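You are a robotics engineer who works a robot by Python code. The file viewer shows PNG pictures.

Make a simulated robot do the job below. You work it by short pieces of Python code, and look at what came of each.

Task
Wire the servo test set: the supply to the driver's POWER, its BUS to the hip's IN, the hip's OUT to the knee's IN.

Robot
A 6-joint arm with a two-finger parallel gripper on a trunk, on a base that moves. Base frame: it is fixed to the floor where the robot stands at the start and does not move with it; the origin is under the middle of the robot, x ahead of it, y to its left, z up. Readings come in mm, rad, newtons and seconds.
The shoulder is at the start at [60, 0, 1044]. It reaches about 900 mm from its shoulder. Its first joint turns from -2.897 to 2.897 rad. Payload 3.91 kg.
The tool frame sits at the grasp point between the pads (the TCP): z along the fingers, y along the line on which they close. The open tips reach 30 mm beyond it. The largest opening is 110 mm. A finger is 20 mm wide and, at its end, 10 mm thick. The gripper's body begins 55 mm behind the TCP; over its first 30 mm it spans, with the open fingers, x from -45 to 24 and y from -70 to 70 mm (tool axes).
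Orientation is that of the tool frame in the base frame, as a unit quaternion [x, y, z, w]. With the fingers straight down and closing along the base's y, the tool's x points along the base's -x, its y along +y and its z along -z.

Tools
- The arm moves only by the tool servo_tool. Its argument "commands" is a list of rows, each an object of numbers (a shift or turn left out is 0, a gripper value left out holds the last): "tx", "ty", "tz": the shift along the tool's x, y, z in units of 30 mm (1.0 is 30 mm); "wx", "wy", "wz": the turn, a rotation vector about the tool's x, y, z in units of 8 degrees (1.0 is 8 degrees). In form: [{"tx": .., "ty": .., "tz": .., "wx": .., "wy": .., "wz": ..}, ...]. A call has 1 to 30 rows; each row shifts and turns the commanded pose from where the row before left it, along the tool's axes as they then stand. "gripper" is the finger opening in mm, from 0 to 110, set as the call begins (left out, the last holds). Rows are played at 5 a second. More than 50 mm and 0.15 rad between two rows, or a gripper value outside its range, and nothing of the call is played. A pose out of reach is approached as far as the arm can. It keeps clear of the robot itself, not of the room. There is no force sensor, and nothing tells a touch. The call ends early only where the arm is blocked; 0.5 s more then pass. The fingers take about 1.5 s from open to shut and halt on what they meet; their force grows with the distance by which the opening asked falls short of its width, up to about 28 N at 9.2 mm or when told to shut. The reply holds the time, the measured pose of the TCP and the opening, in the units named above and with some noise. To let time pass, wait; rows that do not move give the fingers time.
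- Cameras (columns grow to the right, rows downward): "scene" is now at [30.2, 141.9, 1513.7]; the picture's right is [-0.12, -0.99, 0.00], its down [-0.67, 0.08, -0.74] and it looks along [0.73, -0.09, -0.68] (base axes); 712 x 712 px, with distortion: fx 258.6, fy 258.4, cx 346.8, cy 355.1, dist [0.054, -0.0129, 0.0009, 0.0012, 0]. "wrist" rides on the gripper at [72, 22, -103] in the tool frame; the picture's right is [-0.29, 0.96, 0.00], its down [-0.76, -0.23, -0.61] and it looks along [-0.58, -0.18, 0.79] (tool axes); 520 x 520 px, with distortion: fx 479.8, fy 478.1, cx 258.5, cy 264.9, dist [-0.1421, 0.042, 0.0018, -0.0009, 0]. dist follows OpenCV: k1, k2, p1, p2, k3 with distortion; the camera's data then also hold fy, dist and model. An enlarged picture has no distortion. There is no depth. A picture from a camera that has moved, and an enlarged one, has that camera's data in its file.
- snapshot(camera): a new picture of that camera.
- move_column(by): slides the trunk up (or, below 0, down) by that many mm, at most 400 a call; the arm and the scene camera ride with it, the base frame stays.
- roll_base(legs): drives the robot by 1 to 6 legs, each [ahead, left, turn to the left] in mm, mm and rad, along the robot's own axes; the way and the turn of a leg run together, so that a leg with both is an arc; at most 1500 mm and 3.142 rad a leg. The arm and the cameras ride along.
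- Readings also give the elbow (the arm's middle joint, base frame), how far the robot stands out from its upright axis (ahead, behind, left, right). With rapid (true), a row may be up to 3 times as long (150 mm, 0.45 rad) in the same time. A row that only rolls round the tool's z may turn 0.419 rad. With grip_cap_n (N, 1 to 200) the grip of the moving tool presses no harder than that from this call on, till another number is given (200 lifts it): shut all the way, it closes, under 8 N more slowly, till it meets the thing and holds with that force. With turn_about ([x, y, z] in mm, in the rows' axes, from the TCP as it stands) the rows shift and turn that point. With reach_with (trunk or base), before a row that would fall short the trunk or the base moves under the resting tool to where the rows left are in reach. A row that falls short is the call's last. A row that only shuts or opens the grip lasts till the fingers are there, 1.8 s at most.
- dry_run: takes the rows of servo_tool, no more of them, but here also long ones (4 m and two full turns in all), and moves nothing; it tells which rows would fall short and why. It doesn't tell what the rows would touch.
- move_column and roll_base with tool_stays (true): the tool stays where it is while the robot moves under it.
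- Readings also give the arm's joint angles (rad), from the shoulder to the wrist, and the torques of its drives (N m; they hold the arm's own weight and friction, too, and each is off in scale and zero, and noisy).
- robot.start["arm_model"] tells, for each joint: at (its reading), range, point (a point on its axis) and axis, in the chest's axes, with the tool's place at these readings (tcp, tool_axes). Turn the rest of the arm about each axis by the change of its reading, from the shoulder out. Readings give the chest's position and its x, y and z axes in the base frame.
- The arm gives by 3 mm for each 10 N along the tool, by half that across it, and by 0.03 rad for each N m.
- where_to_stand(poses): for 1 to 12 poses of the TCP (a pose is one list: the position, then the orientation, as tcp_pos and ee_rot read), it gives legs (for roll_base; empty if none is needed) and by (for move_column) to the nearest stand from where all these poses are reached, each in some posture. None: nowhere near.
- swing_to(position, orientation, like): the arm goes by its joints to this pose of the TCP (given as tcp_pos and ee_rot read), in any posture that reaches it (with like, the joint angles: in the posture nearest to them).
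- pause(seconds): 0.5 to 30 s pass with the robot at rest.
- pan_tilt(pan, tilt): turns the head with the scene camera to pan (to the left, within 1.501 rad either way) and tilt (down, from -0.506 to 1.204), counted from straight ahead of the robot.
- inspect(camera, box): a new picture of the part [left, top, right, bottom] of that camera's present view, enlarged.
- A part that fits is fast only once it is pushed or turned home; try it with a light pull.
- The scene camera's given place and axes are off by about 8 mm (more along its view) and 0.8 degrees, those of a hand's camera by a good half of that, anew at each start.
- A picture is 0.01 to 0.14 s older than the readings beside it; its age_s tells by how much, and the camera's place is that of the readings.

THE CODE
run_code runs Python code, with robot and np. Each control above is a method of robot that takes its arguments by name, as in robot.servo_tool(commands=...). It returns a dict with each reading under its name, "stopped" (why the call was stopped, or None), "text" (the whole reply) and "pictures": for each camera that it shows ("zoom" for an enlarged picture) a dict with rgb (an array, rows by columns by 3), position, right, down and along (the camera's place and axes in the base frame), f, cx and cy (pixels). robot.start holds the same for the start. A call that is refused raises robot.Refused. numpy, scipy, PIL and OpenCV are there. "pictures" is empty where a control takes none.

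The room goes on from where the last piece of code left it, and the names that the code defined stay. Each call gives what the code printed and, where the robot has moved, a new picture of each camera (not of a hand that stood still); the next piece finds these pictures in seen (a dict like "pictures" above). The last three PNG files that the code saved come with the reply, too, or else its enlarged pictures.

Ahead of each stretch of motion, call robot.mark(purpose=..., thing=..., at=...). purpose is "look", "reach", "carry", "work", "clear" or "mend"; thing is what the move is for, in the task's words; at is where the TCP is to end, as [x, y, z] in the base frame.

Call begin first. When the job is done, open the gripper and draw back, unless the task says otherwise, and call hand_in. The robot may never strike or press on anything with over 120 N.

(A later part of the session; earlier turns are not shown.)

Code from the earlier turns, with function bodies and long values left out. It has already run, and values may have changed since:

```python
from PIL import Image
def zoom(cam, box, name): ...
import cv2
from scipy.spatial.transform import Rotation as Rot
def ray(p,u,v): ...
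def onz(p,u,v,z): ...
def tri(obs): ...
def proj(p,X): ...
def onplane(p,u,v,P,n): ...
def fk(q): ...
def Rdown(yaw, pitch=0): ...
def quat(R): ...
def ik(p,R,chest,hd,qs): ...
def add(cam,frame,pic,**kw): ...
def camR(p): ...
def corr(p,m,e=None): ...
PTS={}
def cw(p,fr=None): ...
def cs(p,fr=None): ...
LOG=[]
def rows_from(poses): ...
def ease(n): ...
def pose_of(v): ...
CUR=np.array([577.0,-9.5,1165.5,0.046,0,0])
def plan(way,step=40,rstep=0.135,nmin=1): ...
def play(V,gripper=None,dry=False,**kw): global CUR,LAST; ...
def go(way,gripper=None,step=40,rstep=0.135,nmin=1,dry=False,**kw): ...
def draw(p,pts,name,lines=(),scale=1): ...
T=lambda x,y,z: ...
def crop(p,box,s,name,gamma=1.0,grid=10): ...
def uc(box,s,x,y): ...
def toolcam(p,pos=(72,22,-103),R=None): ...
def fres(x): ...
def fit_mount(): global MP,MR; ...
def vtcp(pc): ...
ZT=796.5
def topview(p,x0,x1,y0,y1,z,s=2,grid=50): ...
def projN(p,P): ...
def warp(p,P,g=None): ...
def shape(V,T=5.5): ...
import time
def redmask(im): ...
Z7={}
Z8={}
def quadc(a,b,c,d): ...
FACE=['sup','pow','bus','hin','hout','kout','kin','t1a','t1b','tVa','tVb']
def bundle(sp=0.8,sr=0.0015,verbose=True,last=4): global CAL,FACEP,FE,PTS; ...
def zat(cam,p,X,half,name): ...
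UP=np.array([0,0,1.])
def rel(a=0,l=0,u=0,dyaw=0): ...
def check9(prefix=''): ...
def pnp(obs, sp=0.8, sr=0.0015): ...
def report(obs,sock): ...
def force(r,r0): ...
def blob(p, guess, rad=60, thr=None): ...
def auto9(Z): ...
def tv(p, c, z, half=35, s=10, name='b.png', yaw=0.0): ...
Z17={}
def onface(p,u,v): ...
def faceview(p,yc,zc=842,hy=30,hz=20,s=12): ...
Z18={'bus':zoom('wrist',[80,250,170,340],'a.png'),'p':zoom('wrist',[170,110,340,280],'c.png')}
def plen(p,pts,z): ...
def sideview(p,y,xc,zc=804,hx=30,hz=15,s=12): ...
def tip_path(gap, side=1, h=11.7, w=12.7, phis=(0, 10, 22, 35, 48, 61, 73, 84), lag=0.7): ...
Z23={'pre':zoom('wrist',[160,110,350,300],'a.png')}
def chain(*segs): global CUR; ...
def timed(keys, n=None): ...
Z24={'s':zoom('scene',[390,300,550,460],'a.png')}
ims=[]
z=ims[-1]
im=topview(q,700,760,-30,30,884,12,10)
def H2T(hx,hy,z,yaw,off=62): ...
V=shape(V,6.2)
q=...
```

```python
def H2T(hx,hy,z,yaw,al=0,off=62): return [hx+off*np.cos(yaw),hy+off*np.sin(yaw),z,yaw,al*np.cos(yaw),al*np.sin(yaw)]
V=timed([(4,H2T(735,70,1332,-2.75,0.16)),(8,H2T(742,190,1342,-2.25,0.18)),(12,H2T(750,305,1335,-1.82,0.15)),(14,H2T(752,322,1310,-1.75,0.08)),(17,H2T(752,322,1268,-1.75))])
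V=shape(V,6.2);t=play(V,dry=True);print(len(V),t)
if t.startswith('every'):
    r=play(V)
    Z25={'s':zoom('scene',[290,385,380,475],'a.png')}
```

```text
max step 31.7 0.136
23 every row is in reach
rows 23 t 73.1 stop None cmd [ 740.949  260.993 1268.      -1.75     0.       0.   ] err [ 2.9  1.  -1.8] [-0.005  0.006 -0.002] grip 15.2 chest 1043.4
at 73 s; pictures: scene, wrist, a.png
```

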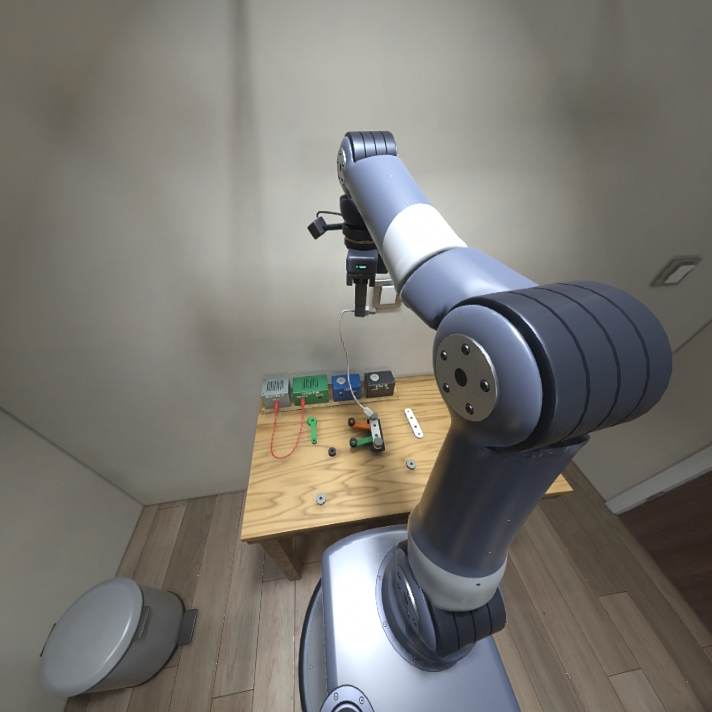

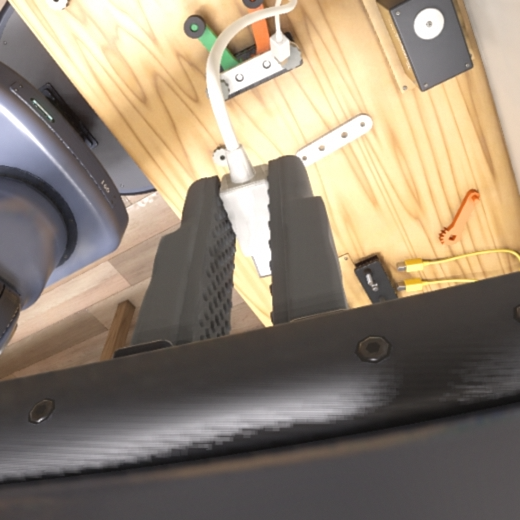

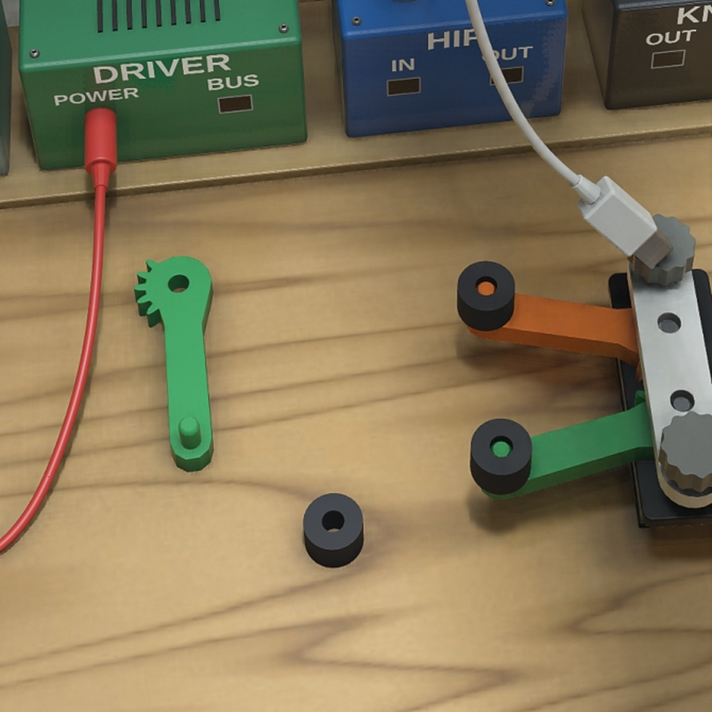

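```python
Z25['L']=zoom('scene',[250,365,420,535],'b.png')
d=(Z25['L']['rgb'].astype(int)+Z23['L']['rgb'])//2
Image.fromarray(crop({'rgb':d.astype(np.uint8)},(380,160,620,400),3,None)).save('a.png')
Z25['c']=zoom('scene',[290,295,430,435],'b.png')
Z25['w']=zoom('wrist',[180,0,320,140],'c.png')
```

```text
at 73 s; pictures: a.png, b.png, c.png
```

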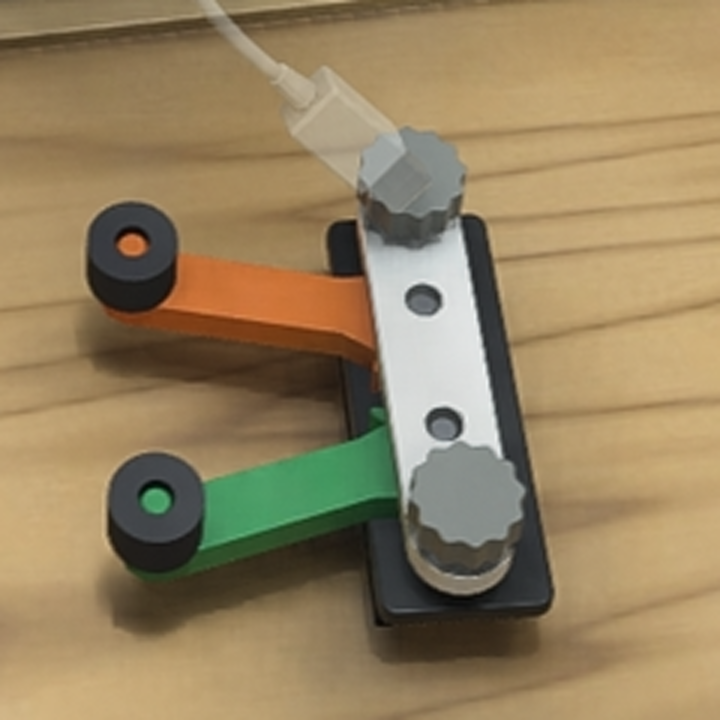

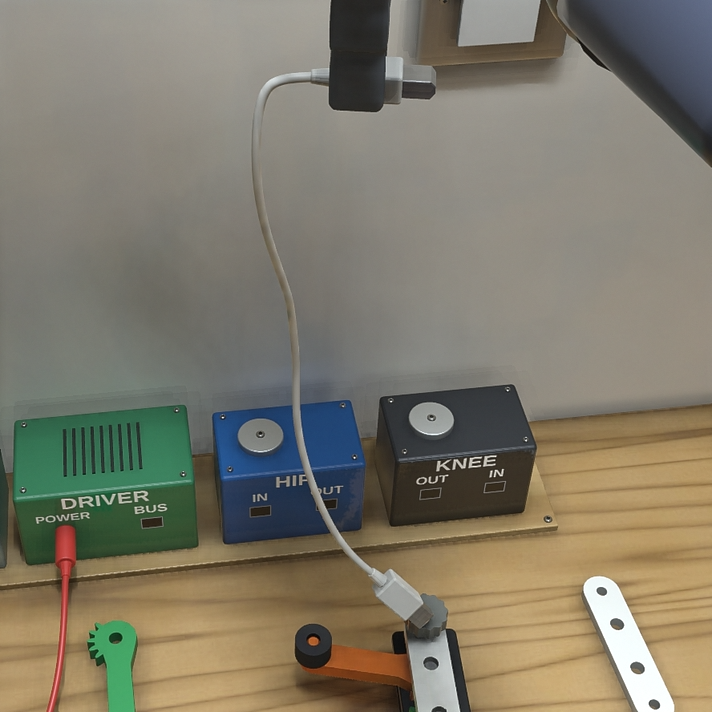

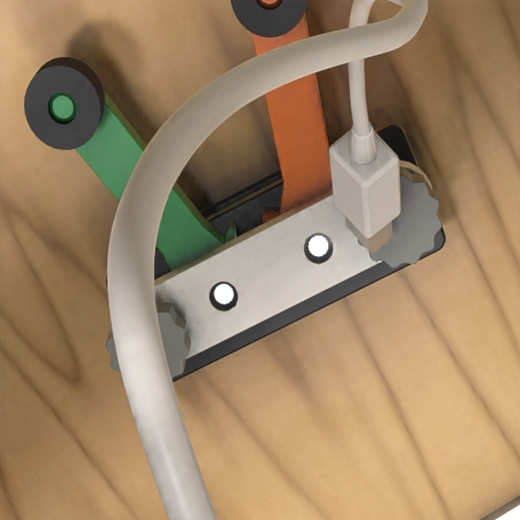

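```python
qs=cs(Z25['s']);qw=cw(Z25['w'])
print('tip',tri([(qs,664,256),(qw,377,247)]));print('rear',tri([(qs,579,182),(qw,362,128)]));print('knob',tri([(qs,664,244),(qw,407,226)]))
qc=cs(Z25['c'])
pts=[(312,75),(285,77),(266,88),(257,125),(256,170),(265,225),(285,285),(295,345),(297,410),(306,470),(325,520),(348,552),(373,573)]
for x in (745,760,775):
    X=np.array([onplane(qc,u,v,np.array([x,0,0.]),np.array([1.,0,0])) for u,v in pts]);print(x,np.linalg.norm(np.diff(X,axis=0),axis=1).sum(),X[0].round(),X[4].round(),X[-1].round())
print(LOG[-1][1]['text'])
```

```text
tip (array([741.3646, 201.4406, 864.735 ]), [1.42, 1.42])
rear (array([753.2195, 235.8823, 897.9222]), [0.92, 0.92])
knob (array([751.2363, 200.03  , 857.5294]), [0.57, 0.57])
745 354.47011671492737 [ 745.  277. 1238.] [ 745.  299. 1194.] [745. 237. 909.]
760 366.6304952623705 [ 760.  275. 1229.] [ 760.  298. 1183.] [760. 234. 889.]
775 378.7908738098134 [ 775.  273. 1219.] [ 775.  297. 1171.] [775. 231. 868.]
time_s: 73.1
tcp_pos: [743.8, 262.0, 1266.2]
ee_rot: [0.768, 0.64, -0.004, 0.0]
gripper_width: 15.2
joint angles: [-0.145, 0.269, 0.0, 1.007, -0.003, 1.869, 1.943]
joint torques: [-0.2, -12.4, 0.17, -7.86, 0.21, 0.01, 0.07]
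elbow: [416.4, 196.9, 1401.2]
joints allow a turn about the tool's z of: [1.047, -4.887]
trunk travel left (down, up): [-484.0, 106.0]
robot x, y, heading: [291.0, 185.3, 0.047]
stands out: [515.0, 296.0, 296.0, 296.0]
chest position: [293.1, 183.9, 1043.4]
chest axes: [[0.9989, 0.0458, -0.0006], [-0.0458, 0.9989, -0.0006], [0.0006, 0.0006, 1.0]]
head pan, tilt: [-0.122, 0.744]
at 73 s; pictures: none, as the robot has not moved
```

```python
robot.mark(purpose='mend',thing='white bus lead: lift its free plug off the knob',at=[740,190,1360])
V=timed([(5,H2T(751,268,1318,-1.75,0.13)),(11,H2T(751,250,1362,-1.75,0.25))])
t=play(V,dry=True);print(t)
if t.startswith('every'):
    r=play(V)
    Z26={'s':zoom('scene',[300,270,460,430],'a.png')}
    Z26['w']=zoom('wrist',[130,0,330,200],'b.png')
```

```text
max step 19.6 0.034
every row is in reach
rows 11 t 75.6 stop None cmd [ 739.949  188.993 1362.      -1.75    -0.045   -0.246] err [ 2.6  1.  -1.3] [-0.002 -0.    -0.003] grip 15.2 chest 1043.4
at 76 s; pictures: scene, wrist, a.png, b.png
```

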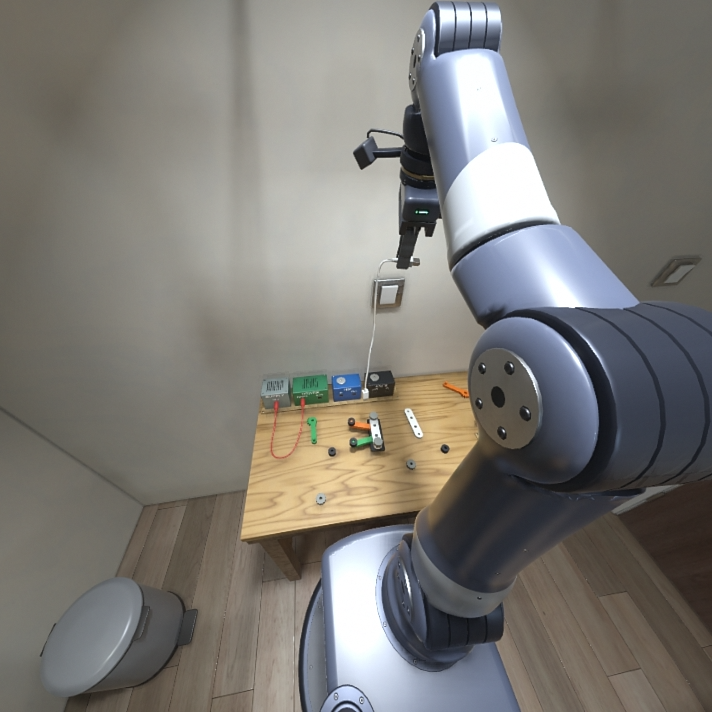

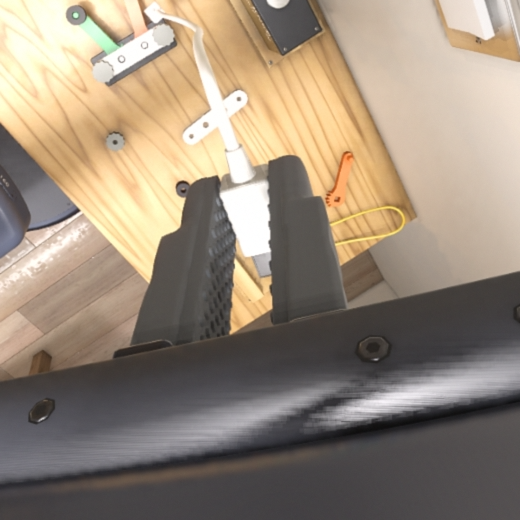

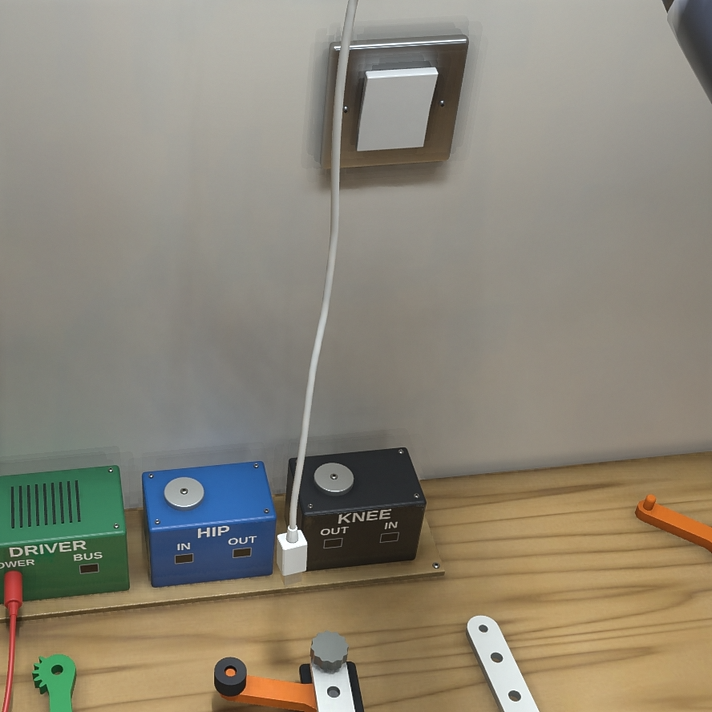

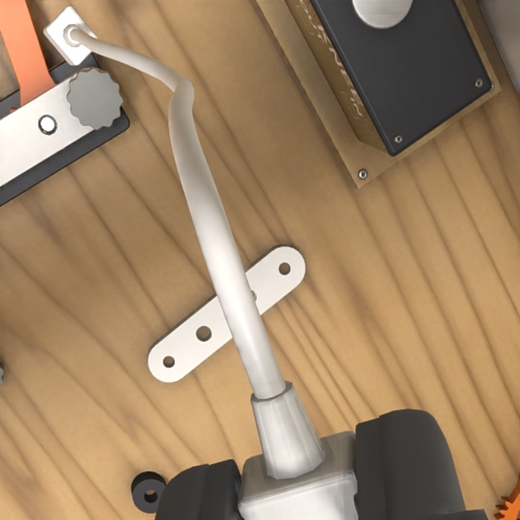

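```python
X,e=tri([(cs(Z26['s']),292,539),(cw(Z26['w']),73,36)]);print(X,e,X-CUR[:3])
ims=[];imw=[]
for i in range(4):
    ims.append(robot.inspect(camera='scene',box=[344,372,388,416])['pictures']['zoom']);imw.append(robot.inspect(camera='wrist',box=[110,0,200,90])['pictures']['zoom']);time.sleep(0.25)
Image.fromarray(np.vstack([np.hstack([cv2.resize(z['rgb'],(300,300)) for z in L]) for L in (ims,imw)])).save('a.png')
Image.fromarray(topview(cw(imw[-1]),int(X[0])-25,int(X[0])+25,int(X[1])-25,int(X[1])+25,X[2],12,10)).save('b.png')
```

```text
[756.7095 231.6057 968.0883] [0.61, 0.61] [  16.7608   42.6128 -393.9117]
at 76 s; pictures: a.png, b.png
```

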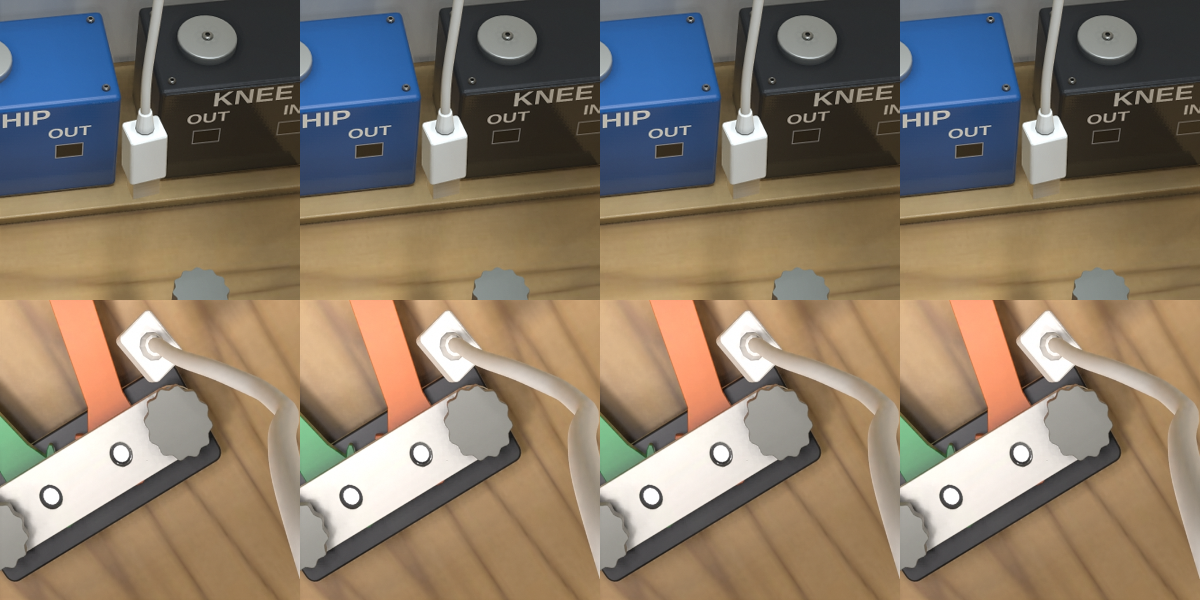

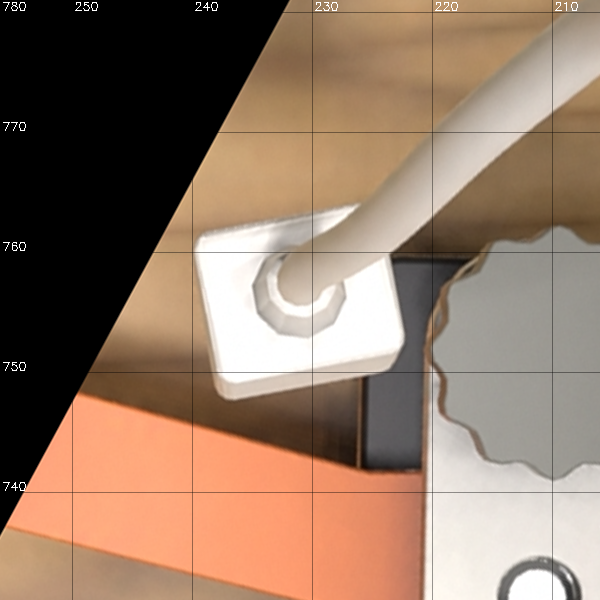

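```python
robot.mark(purpose='carry',thing='white bus lead to the driver BUS socket',at=[818,364,866])
def TP(x,y,z,yaw,al=0): return [x,y,z,yaw,al*np.cos(yaw),al*np.sin(yaw)]
V=shape(timed([(5,TP(737,280,1320,-1.75,0.1))]),6.0)
r=play(V)
ims=[];imw=[]
for i in range(4):
    ims.append(robot.inspect(camera='scene',box=[300,375,380,455])['pictures']['zoom']);imw.append(robot.snapshot(camera='wrist')['pictures']['wrist']);time.sleep(0.25)
Image.fromarray(np.vstack([np.hstack([cv2.resize(z['rgb'],(300,300)) for z in L]) for L in (ims,imw)])).save('a.png')
```

```text
max step 29.7 0.044
rows 10 t 78.4 stop None cmd [ 737.     280.    1320.      -1.75    -0.018   -0.098] err [ 3.1  0.1 -0.5] [-0.001 -0.005 -0.003] grip 15.2 chest 1043.4
at 79 s; pictures: scene, wrist, a.png
```

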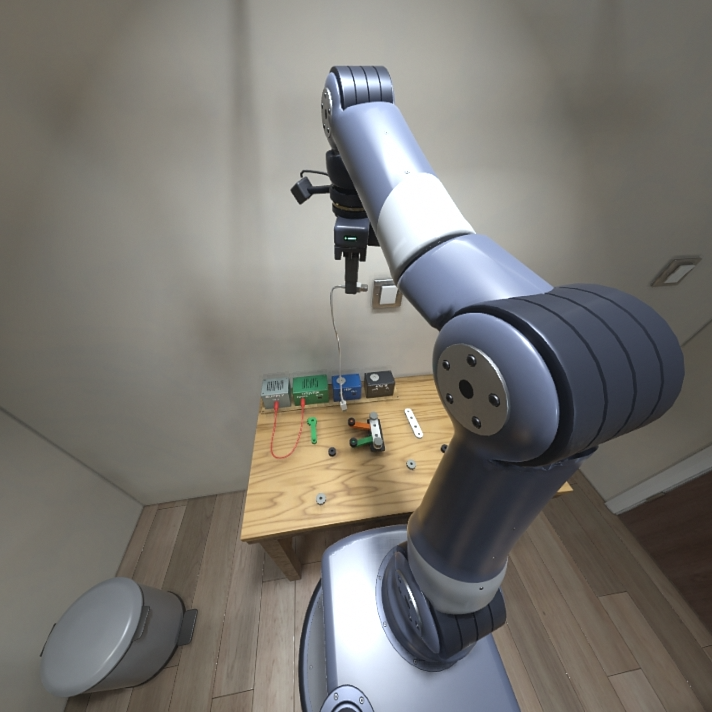

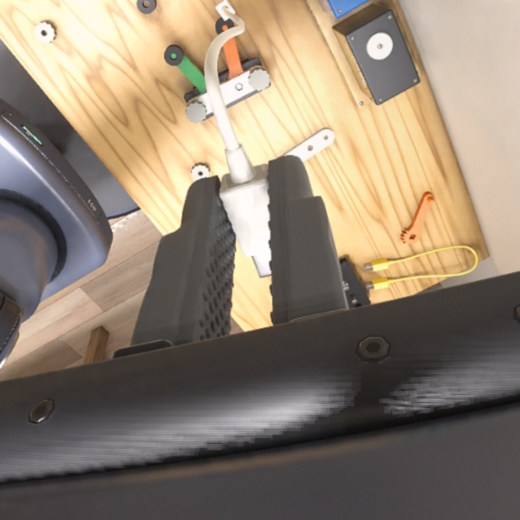

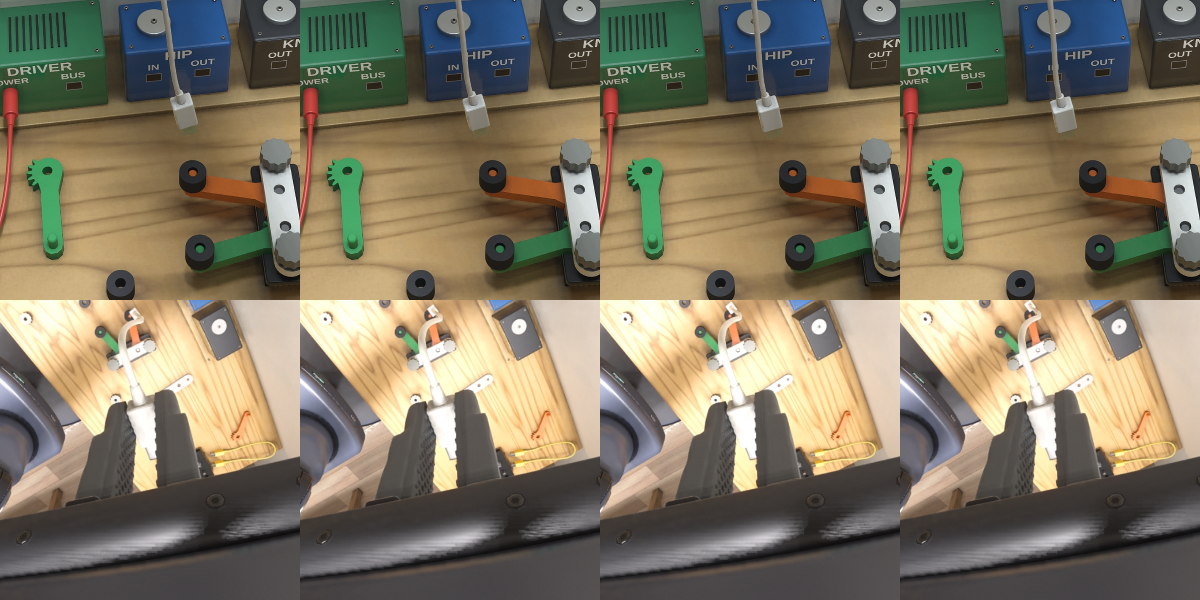

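```python
Z27={'s':zoom('scene',[318,382,362,426],'a.png'),'w':zoom('wrist',[180,0,270,90],'b.png')}
```

```text
at 82 s; pictures: a.png, b.png
```

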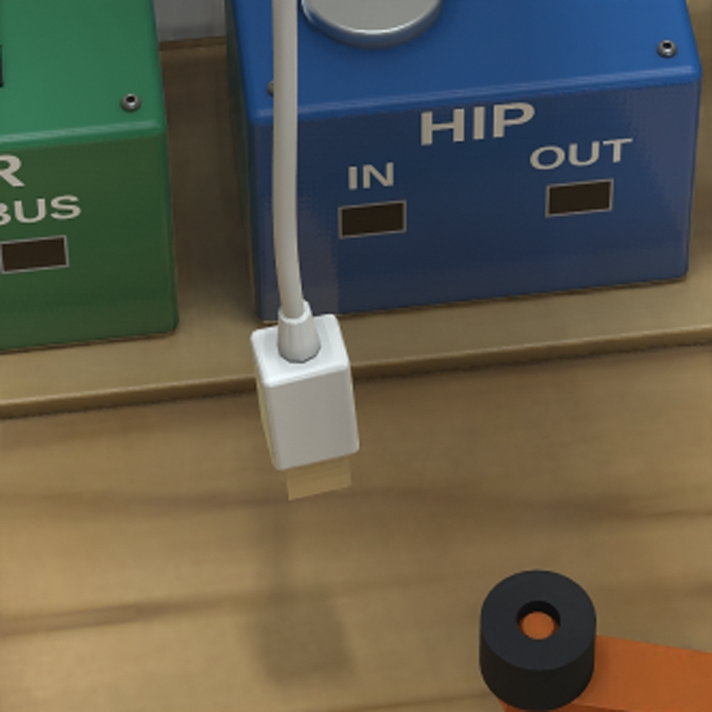

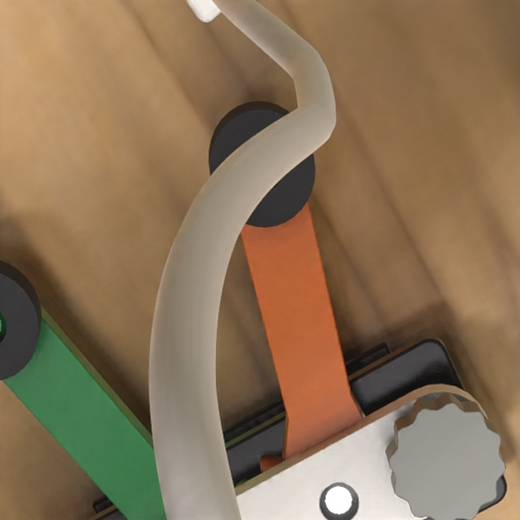

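```python
X=onz(cs(Z27['s']),299,351,926);print(X,X-CUR[:3])
dx,dy=752-X[0],323-X[1]
x0,y0=737+dx,280+dy
V=timed([(5,TP(x0,y0,1255,-1.75)),(8,TP(x0,y0,1228,-1.75)),(12,TP(x0-60,y0-6,1212,-1.75)),(17,TP(x0-125,y0-14,1170,-1.75)),(20,TP(x0-140,y0-16,1135,-1.75))])
print(V[-1],play(V,dry=True))
r=play(V)
time.sleep(0.5)
Z28={'s':zoom('scene',[290,385,380,475],'a.png')}
```

```text
[752.6678 312.3783 926.    ] [  15.6678   32.3783 -394.    ]
max step 20.1 0.03
[ 596.3322  274.6217 1135.       -1.75      0.        0.    ] every row is in reach
rows 20 t 86.5 stop None cmd [ 596.332  274.622 1135.      -1.75     0.       0.   ] err [2.1 0.8 0.2] [ 0.001  0.006 -0.002] grip 15.2 chest 1043.2
at 87 s; pictures: scene, wrist, a.png
```

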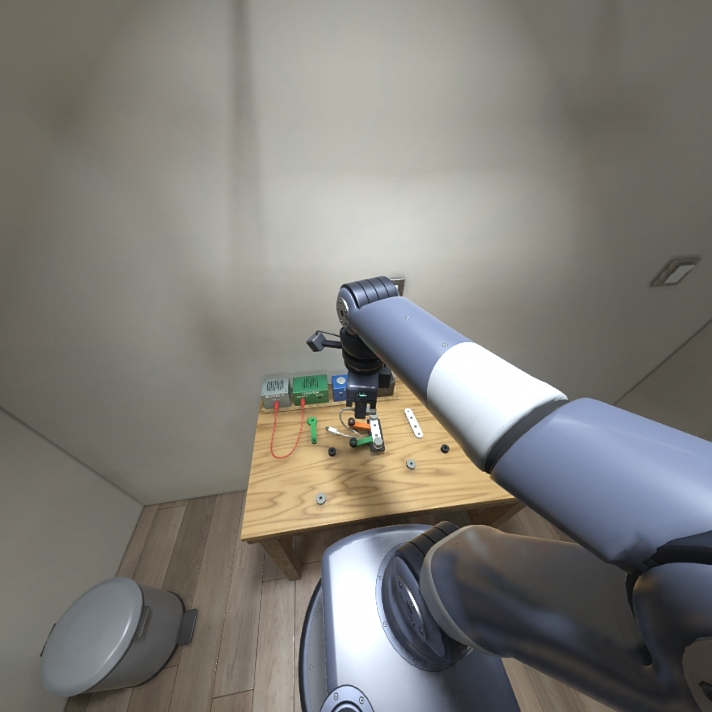

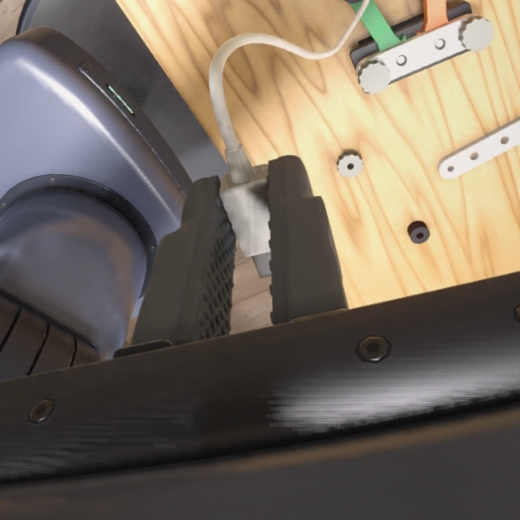

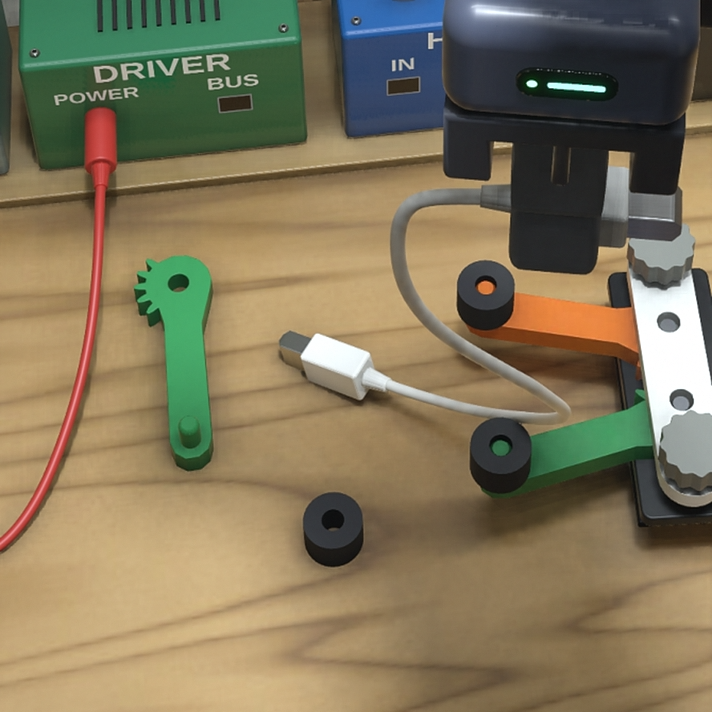

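```python
Z28['p']=zoom('scene',[320,412,364,456],'a.png')
Z28['w']=zoom('wrist',[190,0,400,130],'c.png')
tv(cs(Z28['p']),(730,310),809,half=50,s=7);
```

```text
at 87 s; pictures: a.png, c.png, b.png
```

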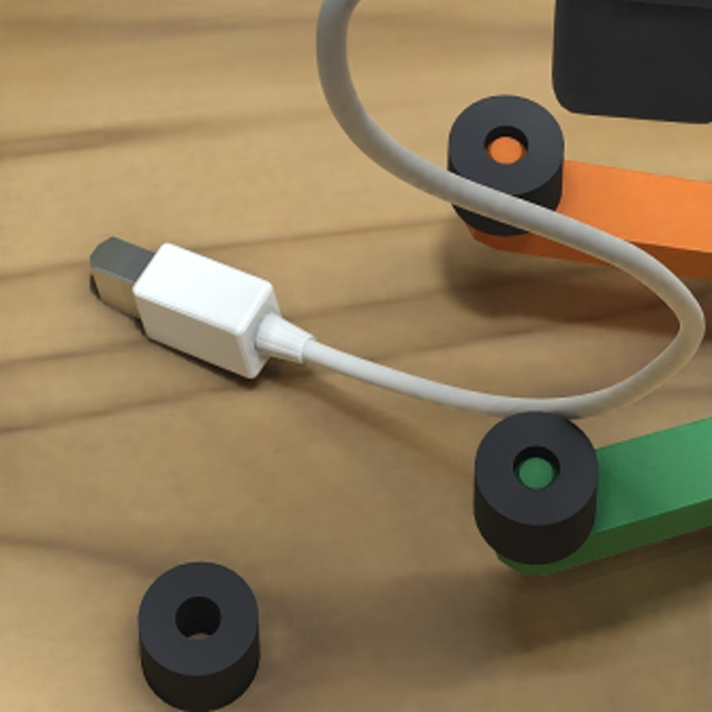

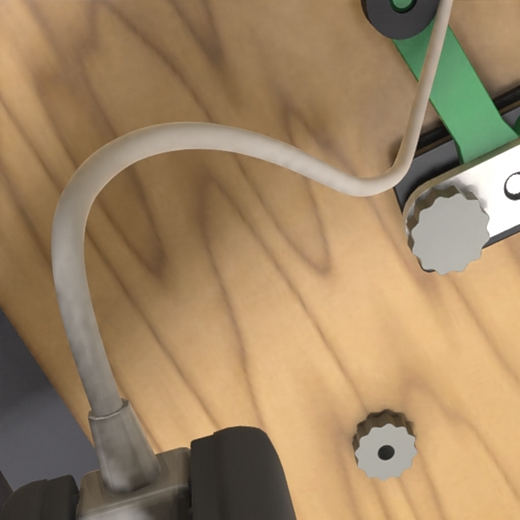

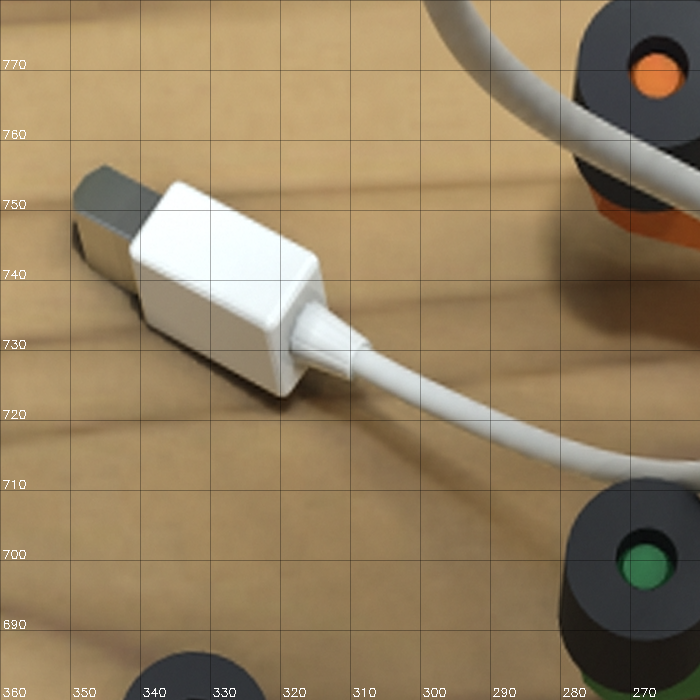

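```python
V=timed([(7,TP(580,300,1120,-0.85)),(14,TP(585,335,1085,0.047))])
print(play(V,dry=True))
r=play(V)
time.sleep(1.0)
Z29={'s':zoom('scene',[280,385,390,495],'a.png')}
```

```text
max step 9.5 0.171
every row is in reach
Traceback (most recent call last):
  File "code74", line 3, in <module>
    r=play(V)
  File "code14", line 46, in play
    r=robot.servo_tool(**a)
Refused: row 4 steps farther than a row can; nothing moved
at 87 s; pictures: scene, wrist
```

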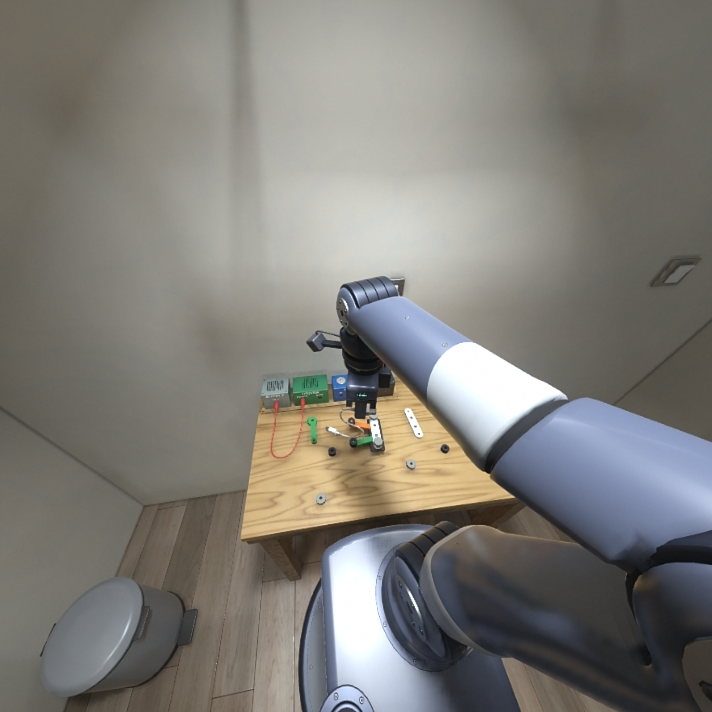

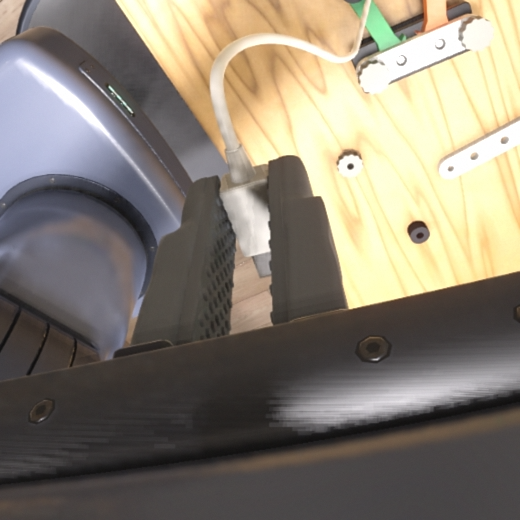

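```python
V=timed([(3,TP(588,283,1135,-1.45)),(8,TP(578,312,1128,-0.8)),(13,TP(583,338,1110,-0.15)),(16,TP(586,345,1095,0.047))])
r=play(V)
time.sleep(1.0)
Z29={'s':zoom('scene',[280,385,390,495],'a.png')}
```

```text
max step 7.0 0.144
rows 16 t 91.0 stop None cmd [ 586.     345.    1095.       0.047    0.       0.   ] err [ 0.7  0.7 -0.1] [-0.002  0.004 -0.001] grip 15.2 chest 1043.2
at 91 s; pictures: scene, wrist, a.png
```

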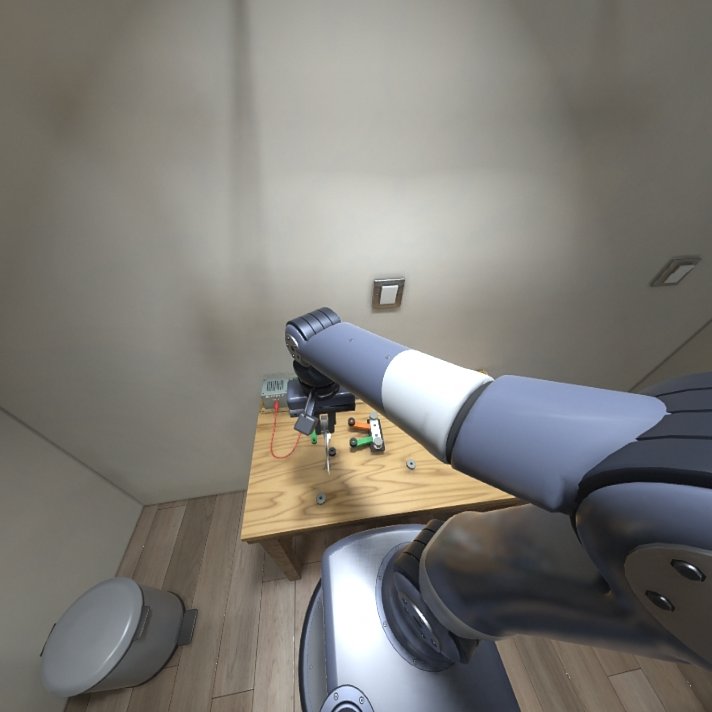

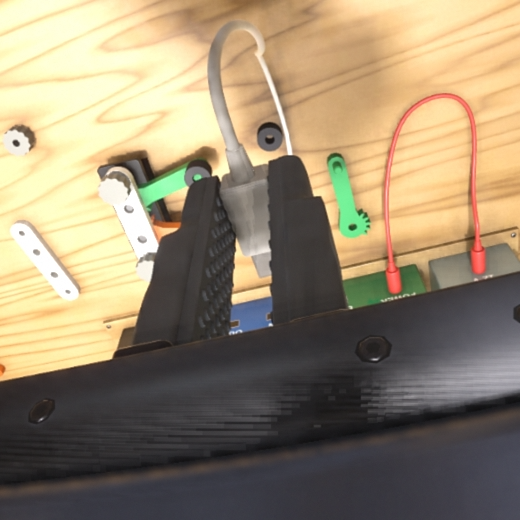

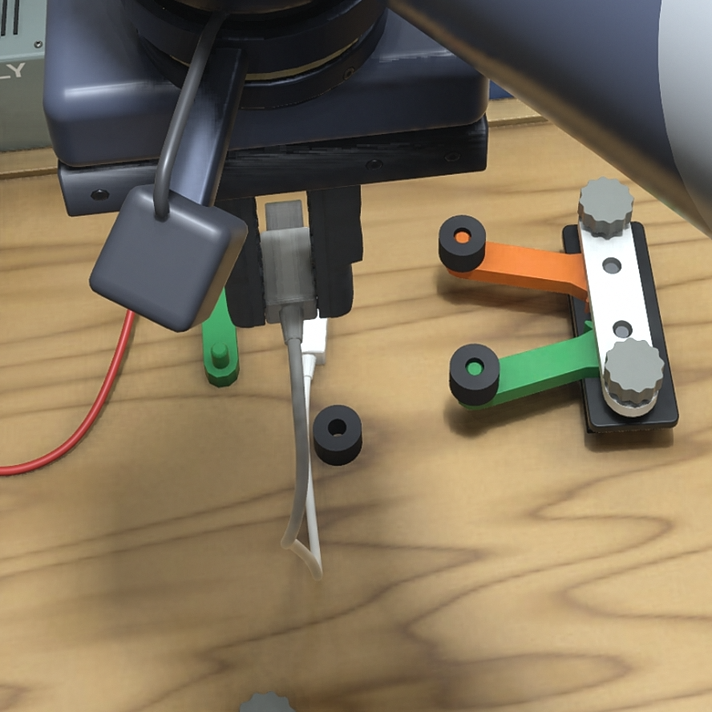

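```python
robot.mark(purpose='carry',thing='white bus lead to the hip IN socket',at=[818,293,866])
V=timed([(4,TP(590,318,1045,0.047)),(9,TP(640,299,968,0.047)),(14,TP(735,294,908,0.044)),(18,TP(795,293,872,0.042)),(21,TP(815.1,293.6,866.2,0.042))])
r=play(V)
Z30={'gap':zoom('wrist',[200,220,310,330],'a.png')}
w=robot.snapshot(camera='wrist')['pictures']['wrist']
Z30['bus']=zat('wrist',cw(w),PTS['bus'],45,'b.png')
Z30['s']=zoom('scene',[280,385,390,495],'c.png')
```

```text
max step 24.2 0.001
rows 21 t 95.7 stop None cmd [815.1   293.6   866.2     0.042   0.      0.   ] err [ 1.9 -1.8  0.2] [-0.002  0.004  0.002] grip 15.2 chest 1044.8
at 96 s; pictures: scene, wrist, a.png, b.png, c.png
```

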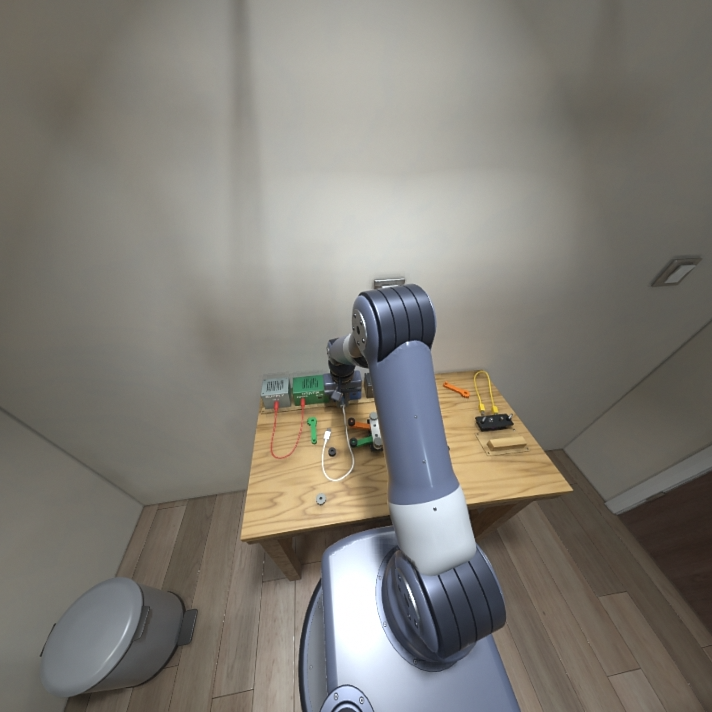

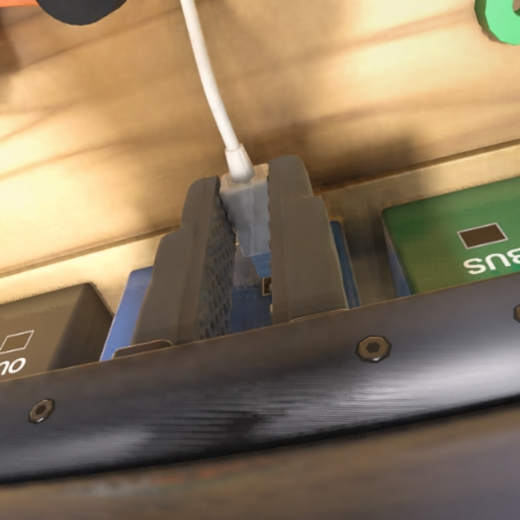

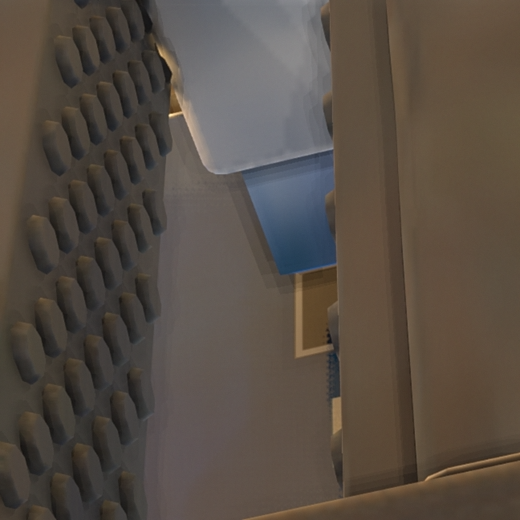

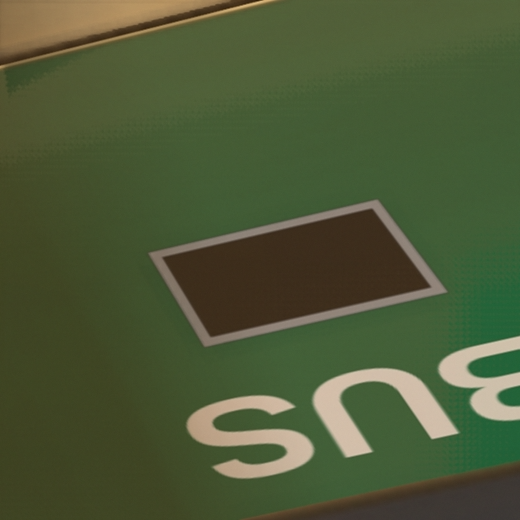

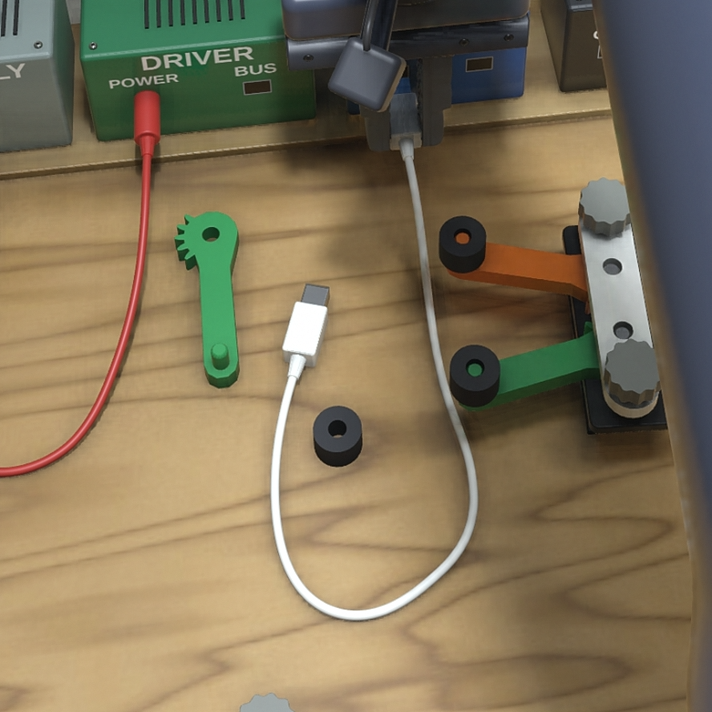

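```python
w=robot.snapshot(camera='wrist')['pictures']['wrist']
Z30['kout']=zoom('wrist',[0,295,90,385],'a.png')
Z30['p']=zoom('wrist',[160,110,350,300],'b.png')
add('w','w30',Z30['bus'],bus=quadc((149,253),(378,199),(448,293),(206,347)),busBR=(149,253),busBL=(378,199),busTL=(448,293),busTR=(206,347))
add('w','w30',Z30['gap'],hinTR=(296,358))
add('w','w7',Z7['hip'],hinTR=(297,209))
add('w','w8',Z8['bus'],busBR=(225,189),busBL=(364,158),busTL=(329,243),busTR=(184,276))
add('w','w17',Z17['bus'],busBR=(182,224),busTR=(146,332));add('w','w17',Z17['R'],tVa=(483,322))
add('w','w18',Z18['bus2'],busBR=(192,172),busBL=(388,122),busTL=(351,222),busTR=(147,272))
FACE+=['busBR','busBL','busTL','busTR','hinTR']
bundle()
vp,vR=vtcp(cw(Z30['bus'],'w30'));print('vtcp-cmd',vp-CUR[:3],Rot.from_matrix(vR@Rdown(FACEP[1]).T).as_rotvec())
for n in ['hin','hinTR','bus','busBR','busTL']: print(n,PTS[n].round(2),(vR.T@(PTS[n]-vp)).round(2))
q=toolcam(Z30['gap'],MP,MR)
for z in (21.5,22.4,23.3): print('shell top',z,onz(q,243,172,z).round(2),onz(q,281,275,z).round(2))
```

```text
rms px 0.35 face [843.7819   0.0422] [ 2.1459  0.1951  1.4456 -0.0008 -0.0017 -0.0018]
w17 [ 0.303  -0.1789 -0.0268 -0.0003 -0.0002  0.0002]
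w18 [ 0.3178 -0.2918  0.459  -0.0001 -0.0001  0.    ]
w20 [ 0.9068  0.3025 -0.7322  0.0004 -0.0009 -0.0001]
w30 [-0.0684  0.9467 -0.566   0.0004  0.      0.0001]
mount [  71.8997   23.9744 -105.7013    0.5716] [-0.1 -0.3 -0.   0.  -0.1 -0.3  0.2  0.6]
vtcp-cmd [ 3.2861 -3.1267 -4.4618] [-0.0044  0.0061  0.0012]
hin [852.67 292.28 835.61] [-34.5    0.43  25.91]
hinTR [852.99 285.13 840.85] [-34.47  -6.76  20.7 ]
bus [849.73 363.02 835.2 ] [-34.62  71.22  26.03]
busBR [850.   355.89 829.96] [-34.63  64.12  31.3 ]
busTL [849.38 370.12 840.57] [-34.55  78.31  20.63]
shell top 21.5 [-17.43  -5.6   21.5 ] [-27.13  -5.72  21.5 ]
shell top 22.4 [-18.06  -5.81  22.4 ] [-27.83  -5.93  22.4 ]
shell top 23.3 [-18.7   -6.02  23.3 ] [-28.53  -6.14  23.3 ]
at 96 s; pictures: a.png, b.png
```

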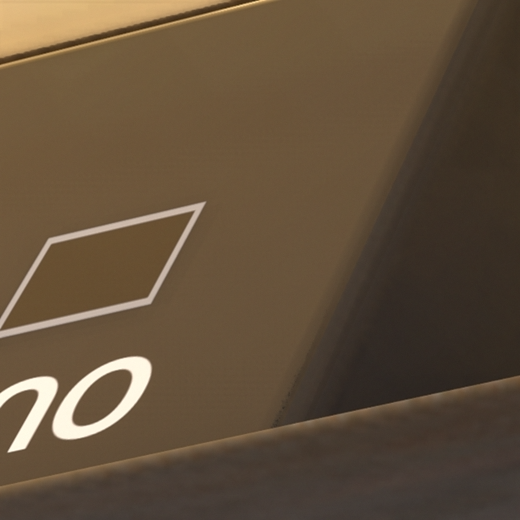

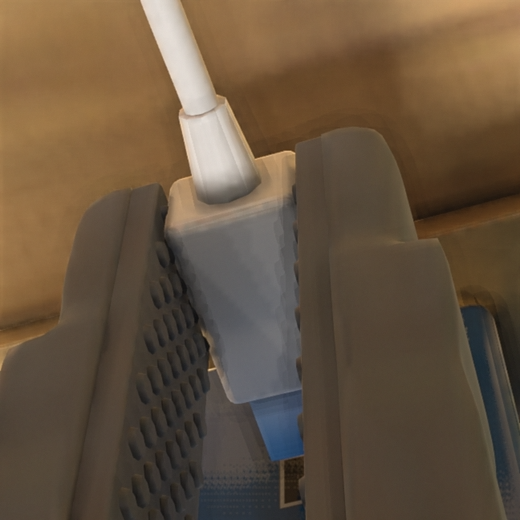

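```python
robot.mark(purpose='work',thing='white plug into the hip IN socket',at=[836,294,867])
r=go([rel(4.3,0.35,0.6)],step=2.5)
F0=r
def quad_auto(p,X4,rad=9):
    # sub-pixel corners of a socket's light frame (outer edge), near the predicted ones
    g=cv2.GaussianBlur(p['rgb'].astype(np.float32).mean(2),(0,0),1.0)
    from scipy.ndimage import map_coordinates
    C=np.array([proj(cw(p),X) for X in X4])
    # coarse shift: best match of the frame's centre line
    cen=C.mean(0);Cm=cen+(C-cen)*0.88
    pts=np.vstack([Cm[i]+np.linspace(0,1,25)[:,None]*(Cm[(i+1)%4]-Cm[i]) for i in range(4)])
    best=max(((map_coordinates(g,[pts[:,1]+dv,pts[:,0]+du],order=1).mean(),du,dv) for du in range(-40,41,2) for dv in range(-40,41,2)))
    C=C+best[1:];cen=C.mean(0);L=[]
    for i in range(4):
        a,b=C[i],C[(i+1)%4];t=(b-a)/np.linalg.norm(b-a);n=np.array([t[1],-t[0]])
        if n@(a-cen)<0:n=-n
        E=[]
        for s in np.linspace(0.15,0.85,20):
            o=a+s*(b-a);d=np.arange(-rad,rad,0.25);v=map_coordinates(g,[o[1]+d*n[1],o[0]+d*n[0]],order=1)
            k=np.argmin(np.gradient(v));E.append(o+d[k]*n)
        E=np.array(E);vx,vy,x0,y0=cv2.fitLine(E.astype(np.float32),cv2.DIST_HUBER,0,.01,.01).ravel()
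        L.append(np.cross([x0,y0,1],[x0+vx,y0+vy,1]))
    return np.array([(lambda x:x[:2]/x[2])(np.cross(L[i-1],L[i])) for i in range(4)])
def corners(n):
    c=PTS[n];l=np.array([-FACEP[1],1,0])
    return [c-7.1*l-5.3*UP,c+7.1*l-5.3*UP,c+7.1*l+5.3*UP,c-7.1*l+5.3*UP]
def look(refs,sock,extra=None):
    w=robot.snapshot(camera='wrist')['pictures']['wrist'];obs=[];Z={}
    for i,n in enumerate(refs):
        p=zat('wrist',cw(w),PTS[n],45,'d.png');Z[n]=p;X4=corners(n);C=quad_auto(p,X4);print(n,C.round(1).tolist())
        obs+=[(p,X,*c) for X,c in zip(X4,C)]
    Z['gap']=zoom('wrist',[215,215,305,305],'a.png')
    Z['p']=zoom('wrist',[160,110,350,300],'b.png')
    Z['pose']=report(obs,sock);Z['obs']=obs
    return Z
Z31=look(['bus'],'hin')
```

```text
rows 2 t 96.6 stop None cmd [819.382 294.128 866.8     0.042   0.      0.   ] err [ 2.4 -0.5 -0.6] [-0.002  0.004  0.002] grip 15.2 chest 1044.8
bus [[130.2, 247.7], [358.6, 193.2], [428.2, 283.0], [186.1, 339.0]]
e [-0.1092 -0.4939  0.2585 -0.     -0.0002 -0.0003] res [-0.5  0.   0.3  0.4  0.4  0.  -0.4 -0.5]
vtcp-cmd [ 3.5  -2.91 -3.83] rot [-0.0034  0.0057  0.001 ] socket in tool [-29.97  -0.14  27.19]
at 97 s; pictures: scene, wrist, d.png, a.png, b.png
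```

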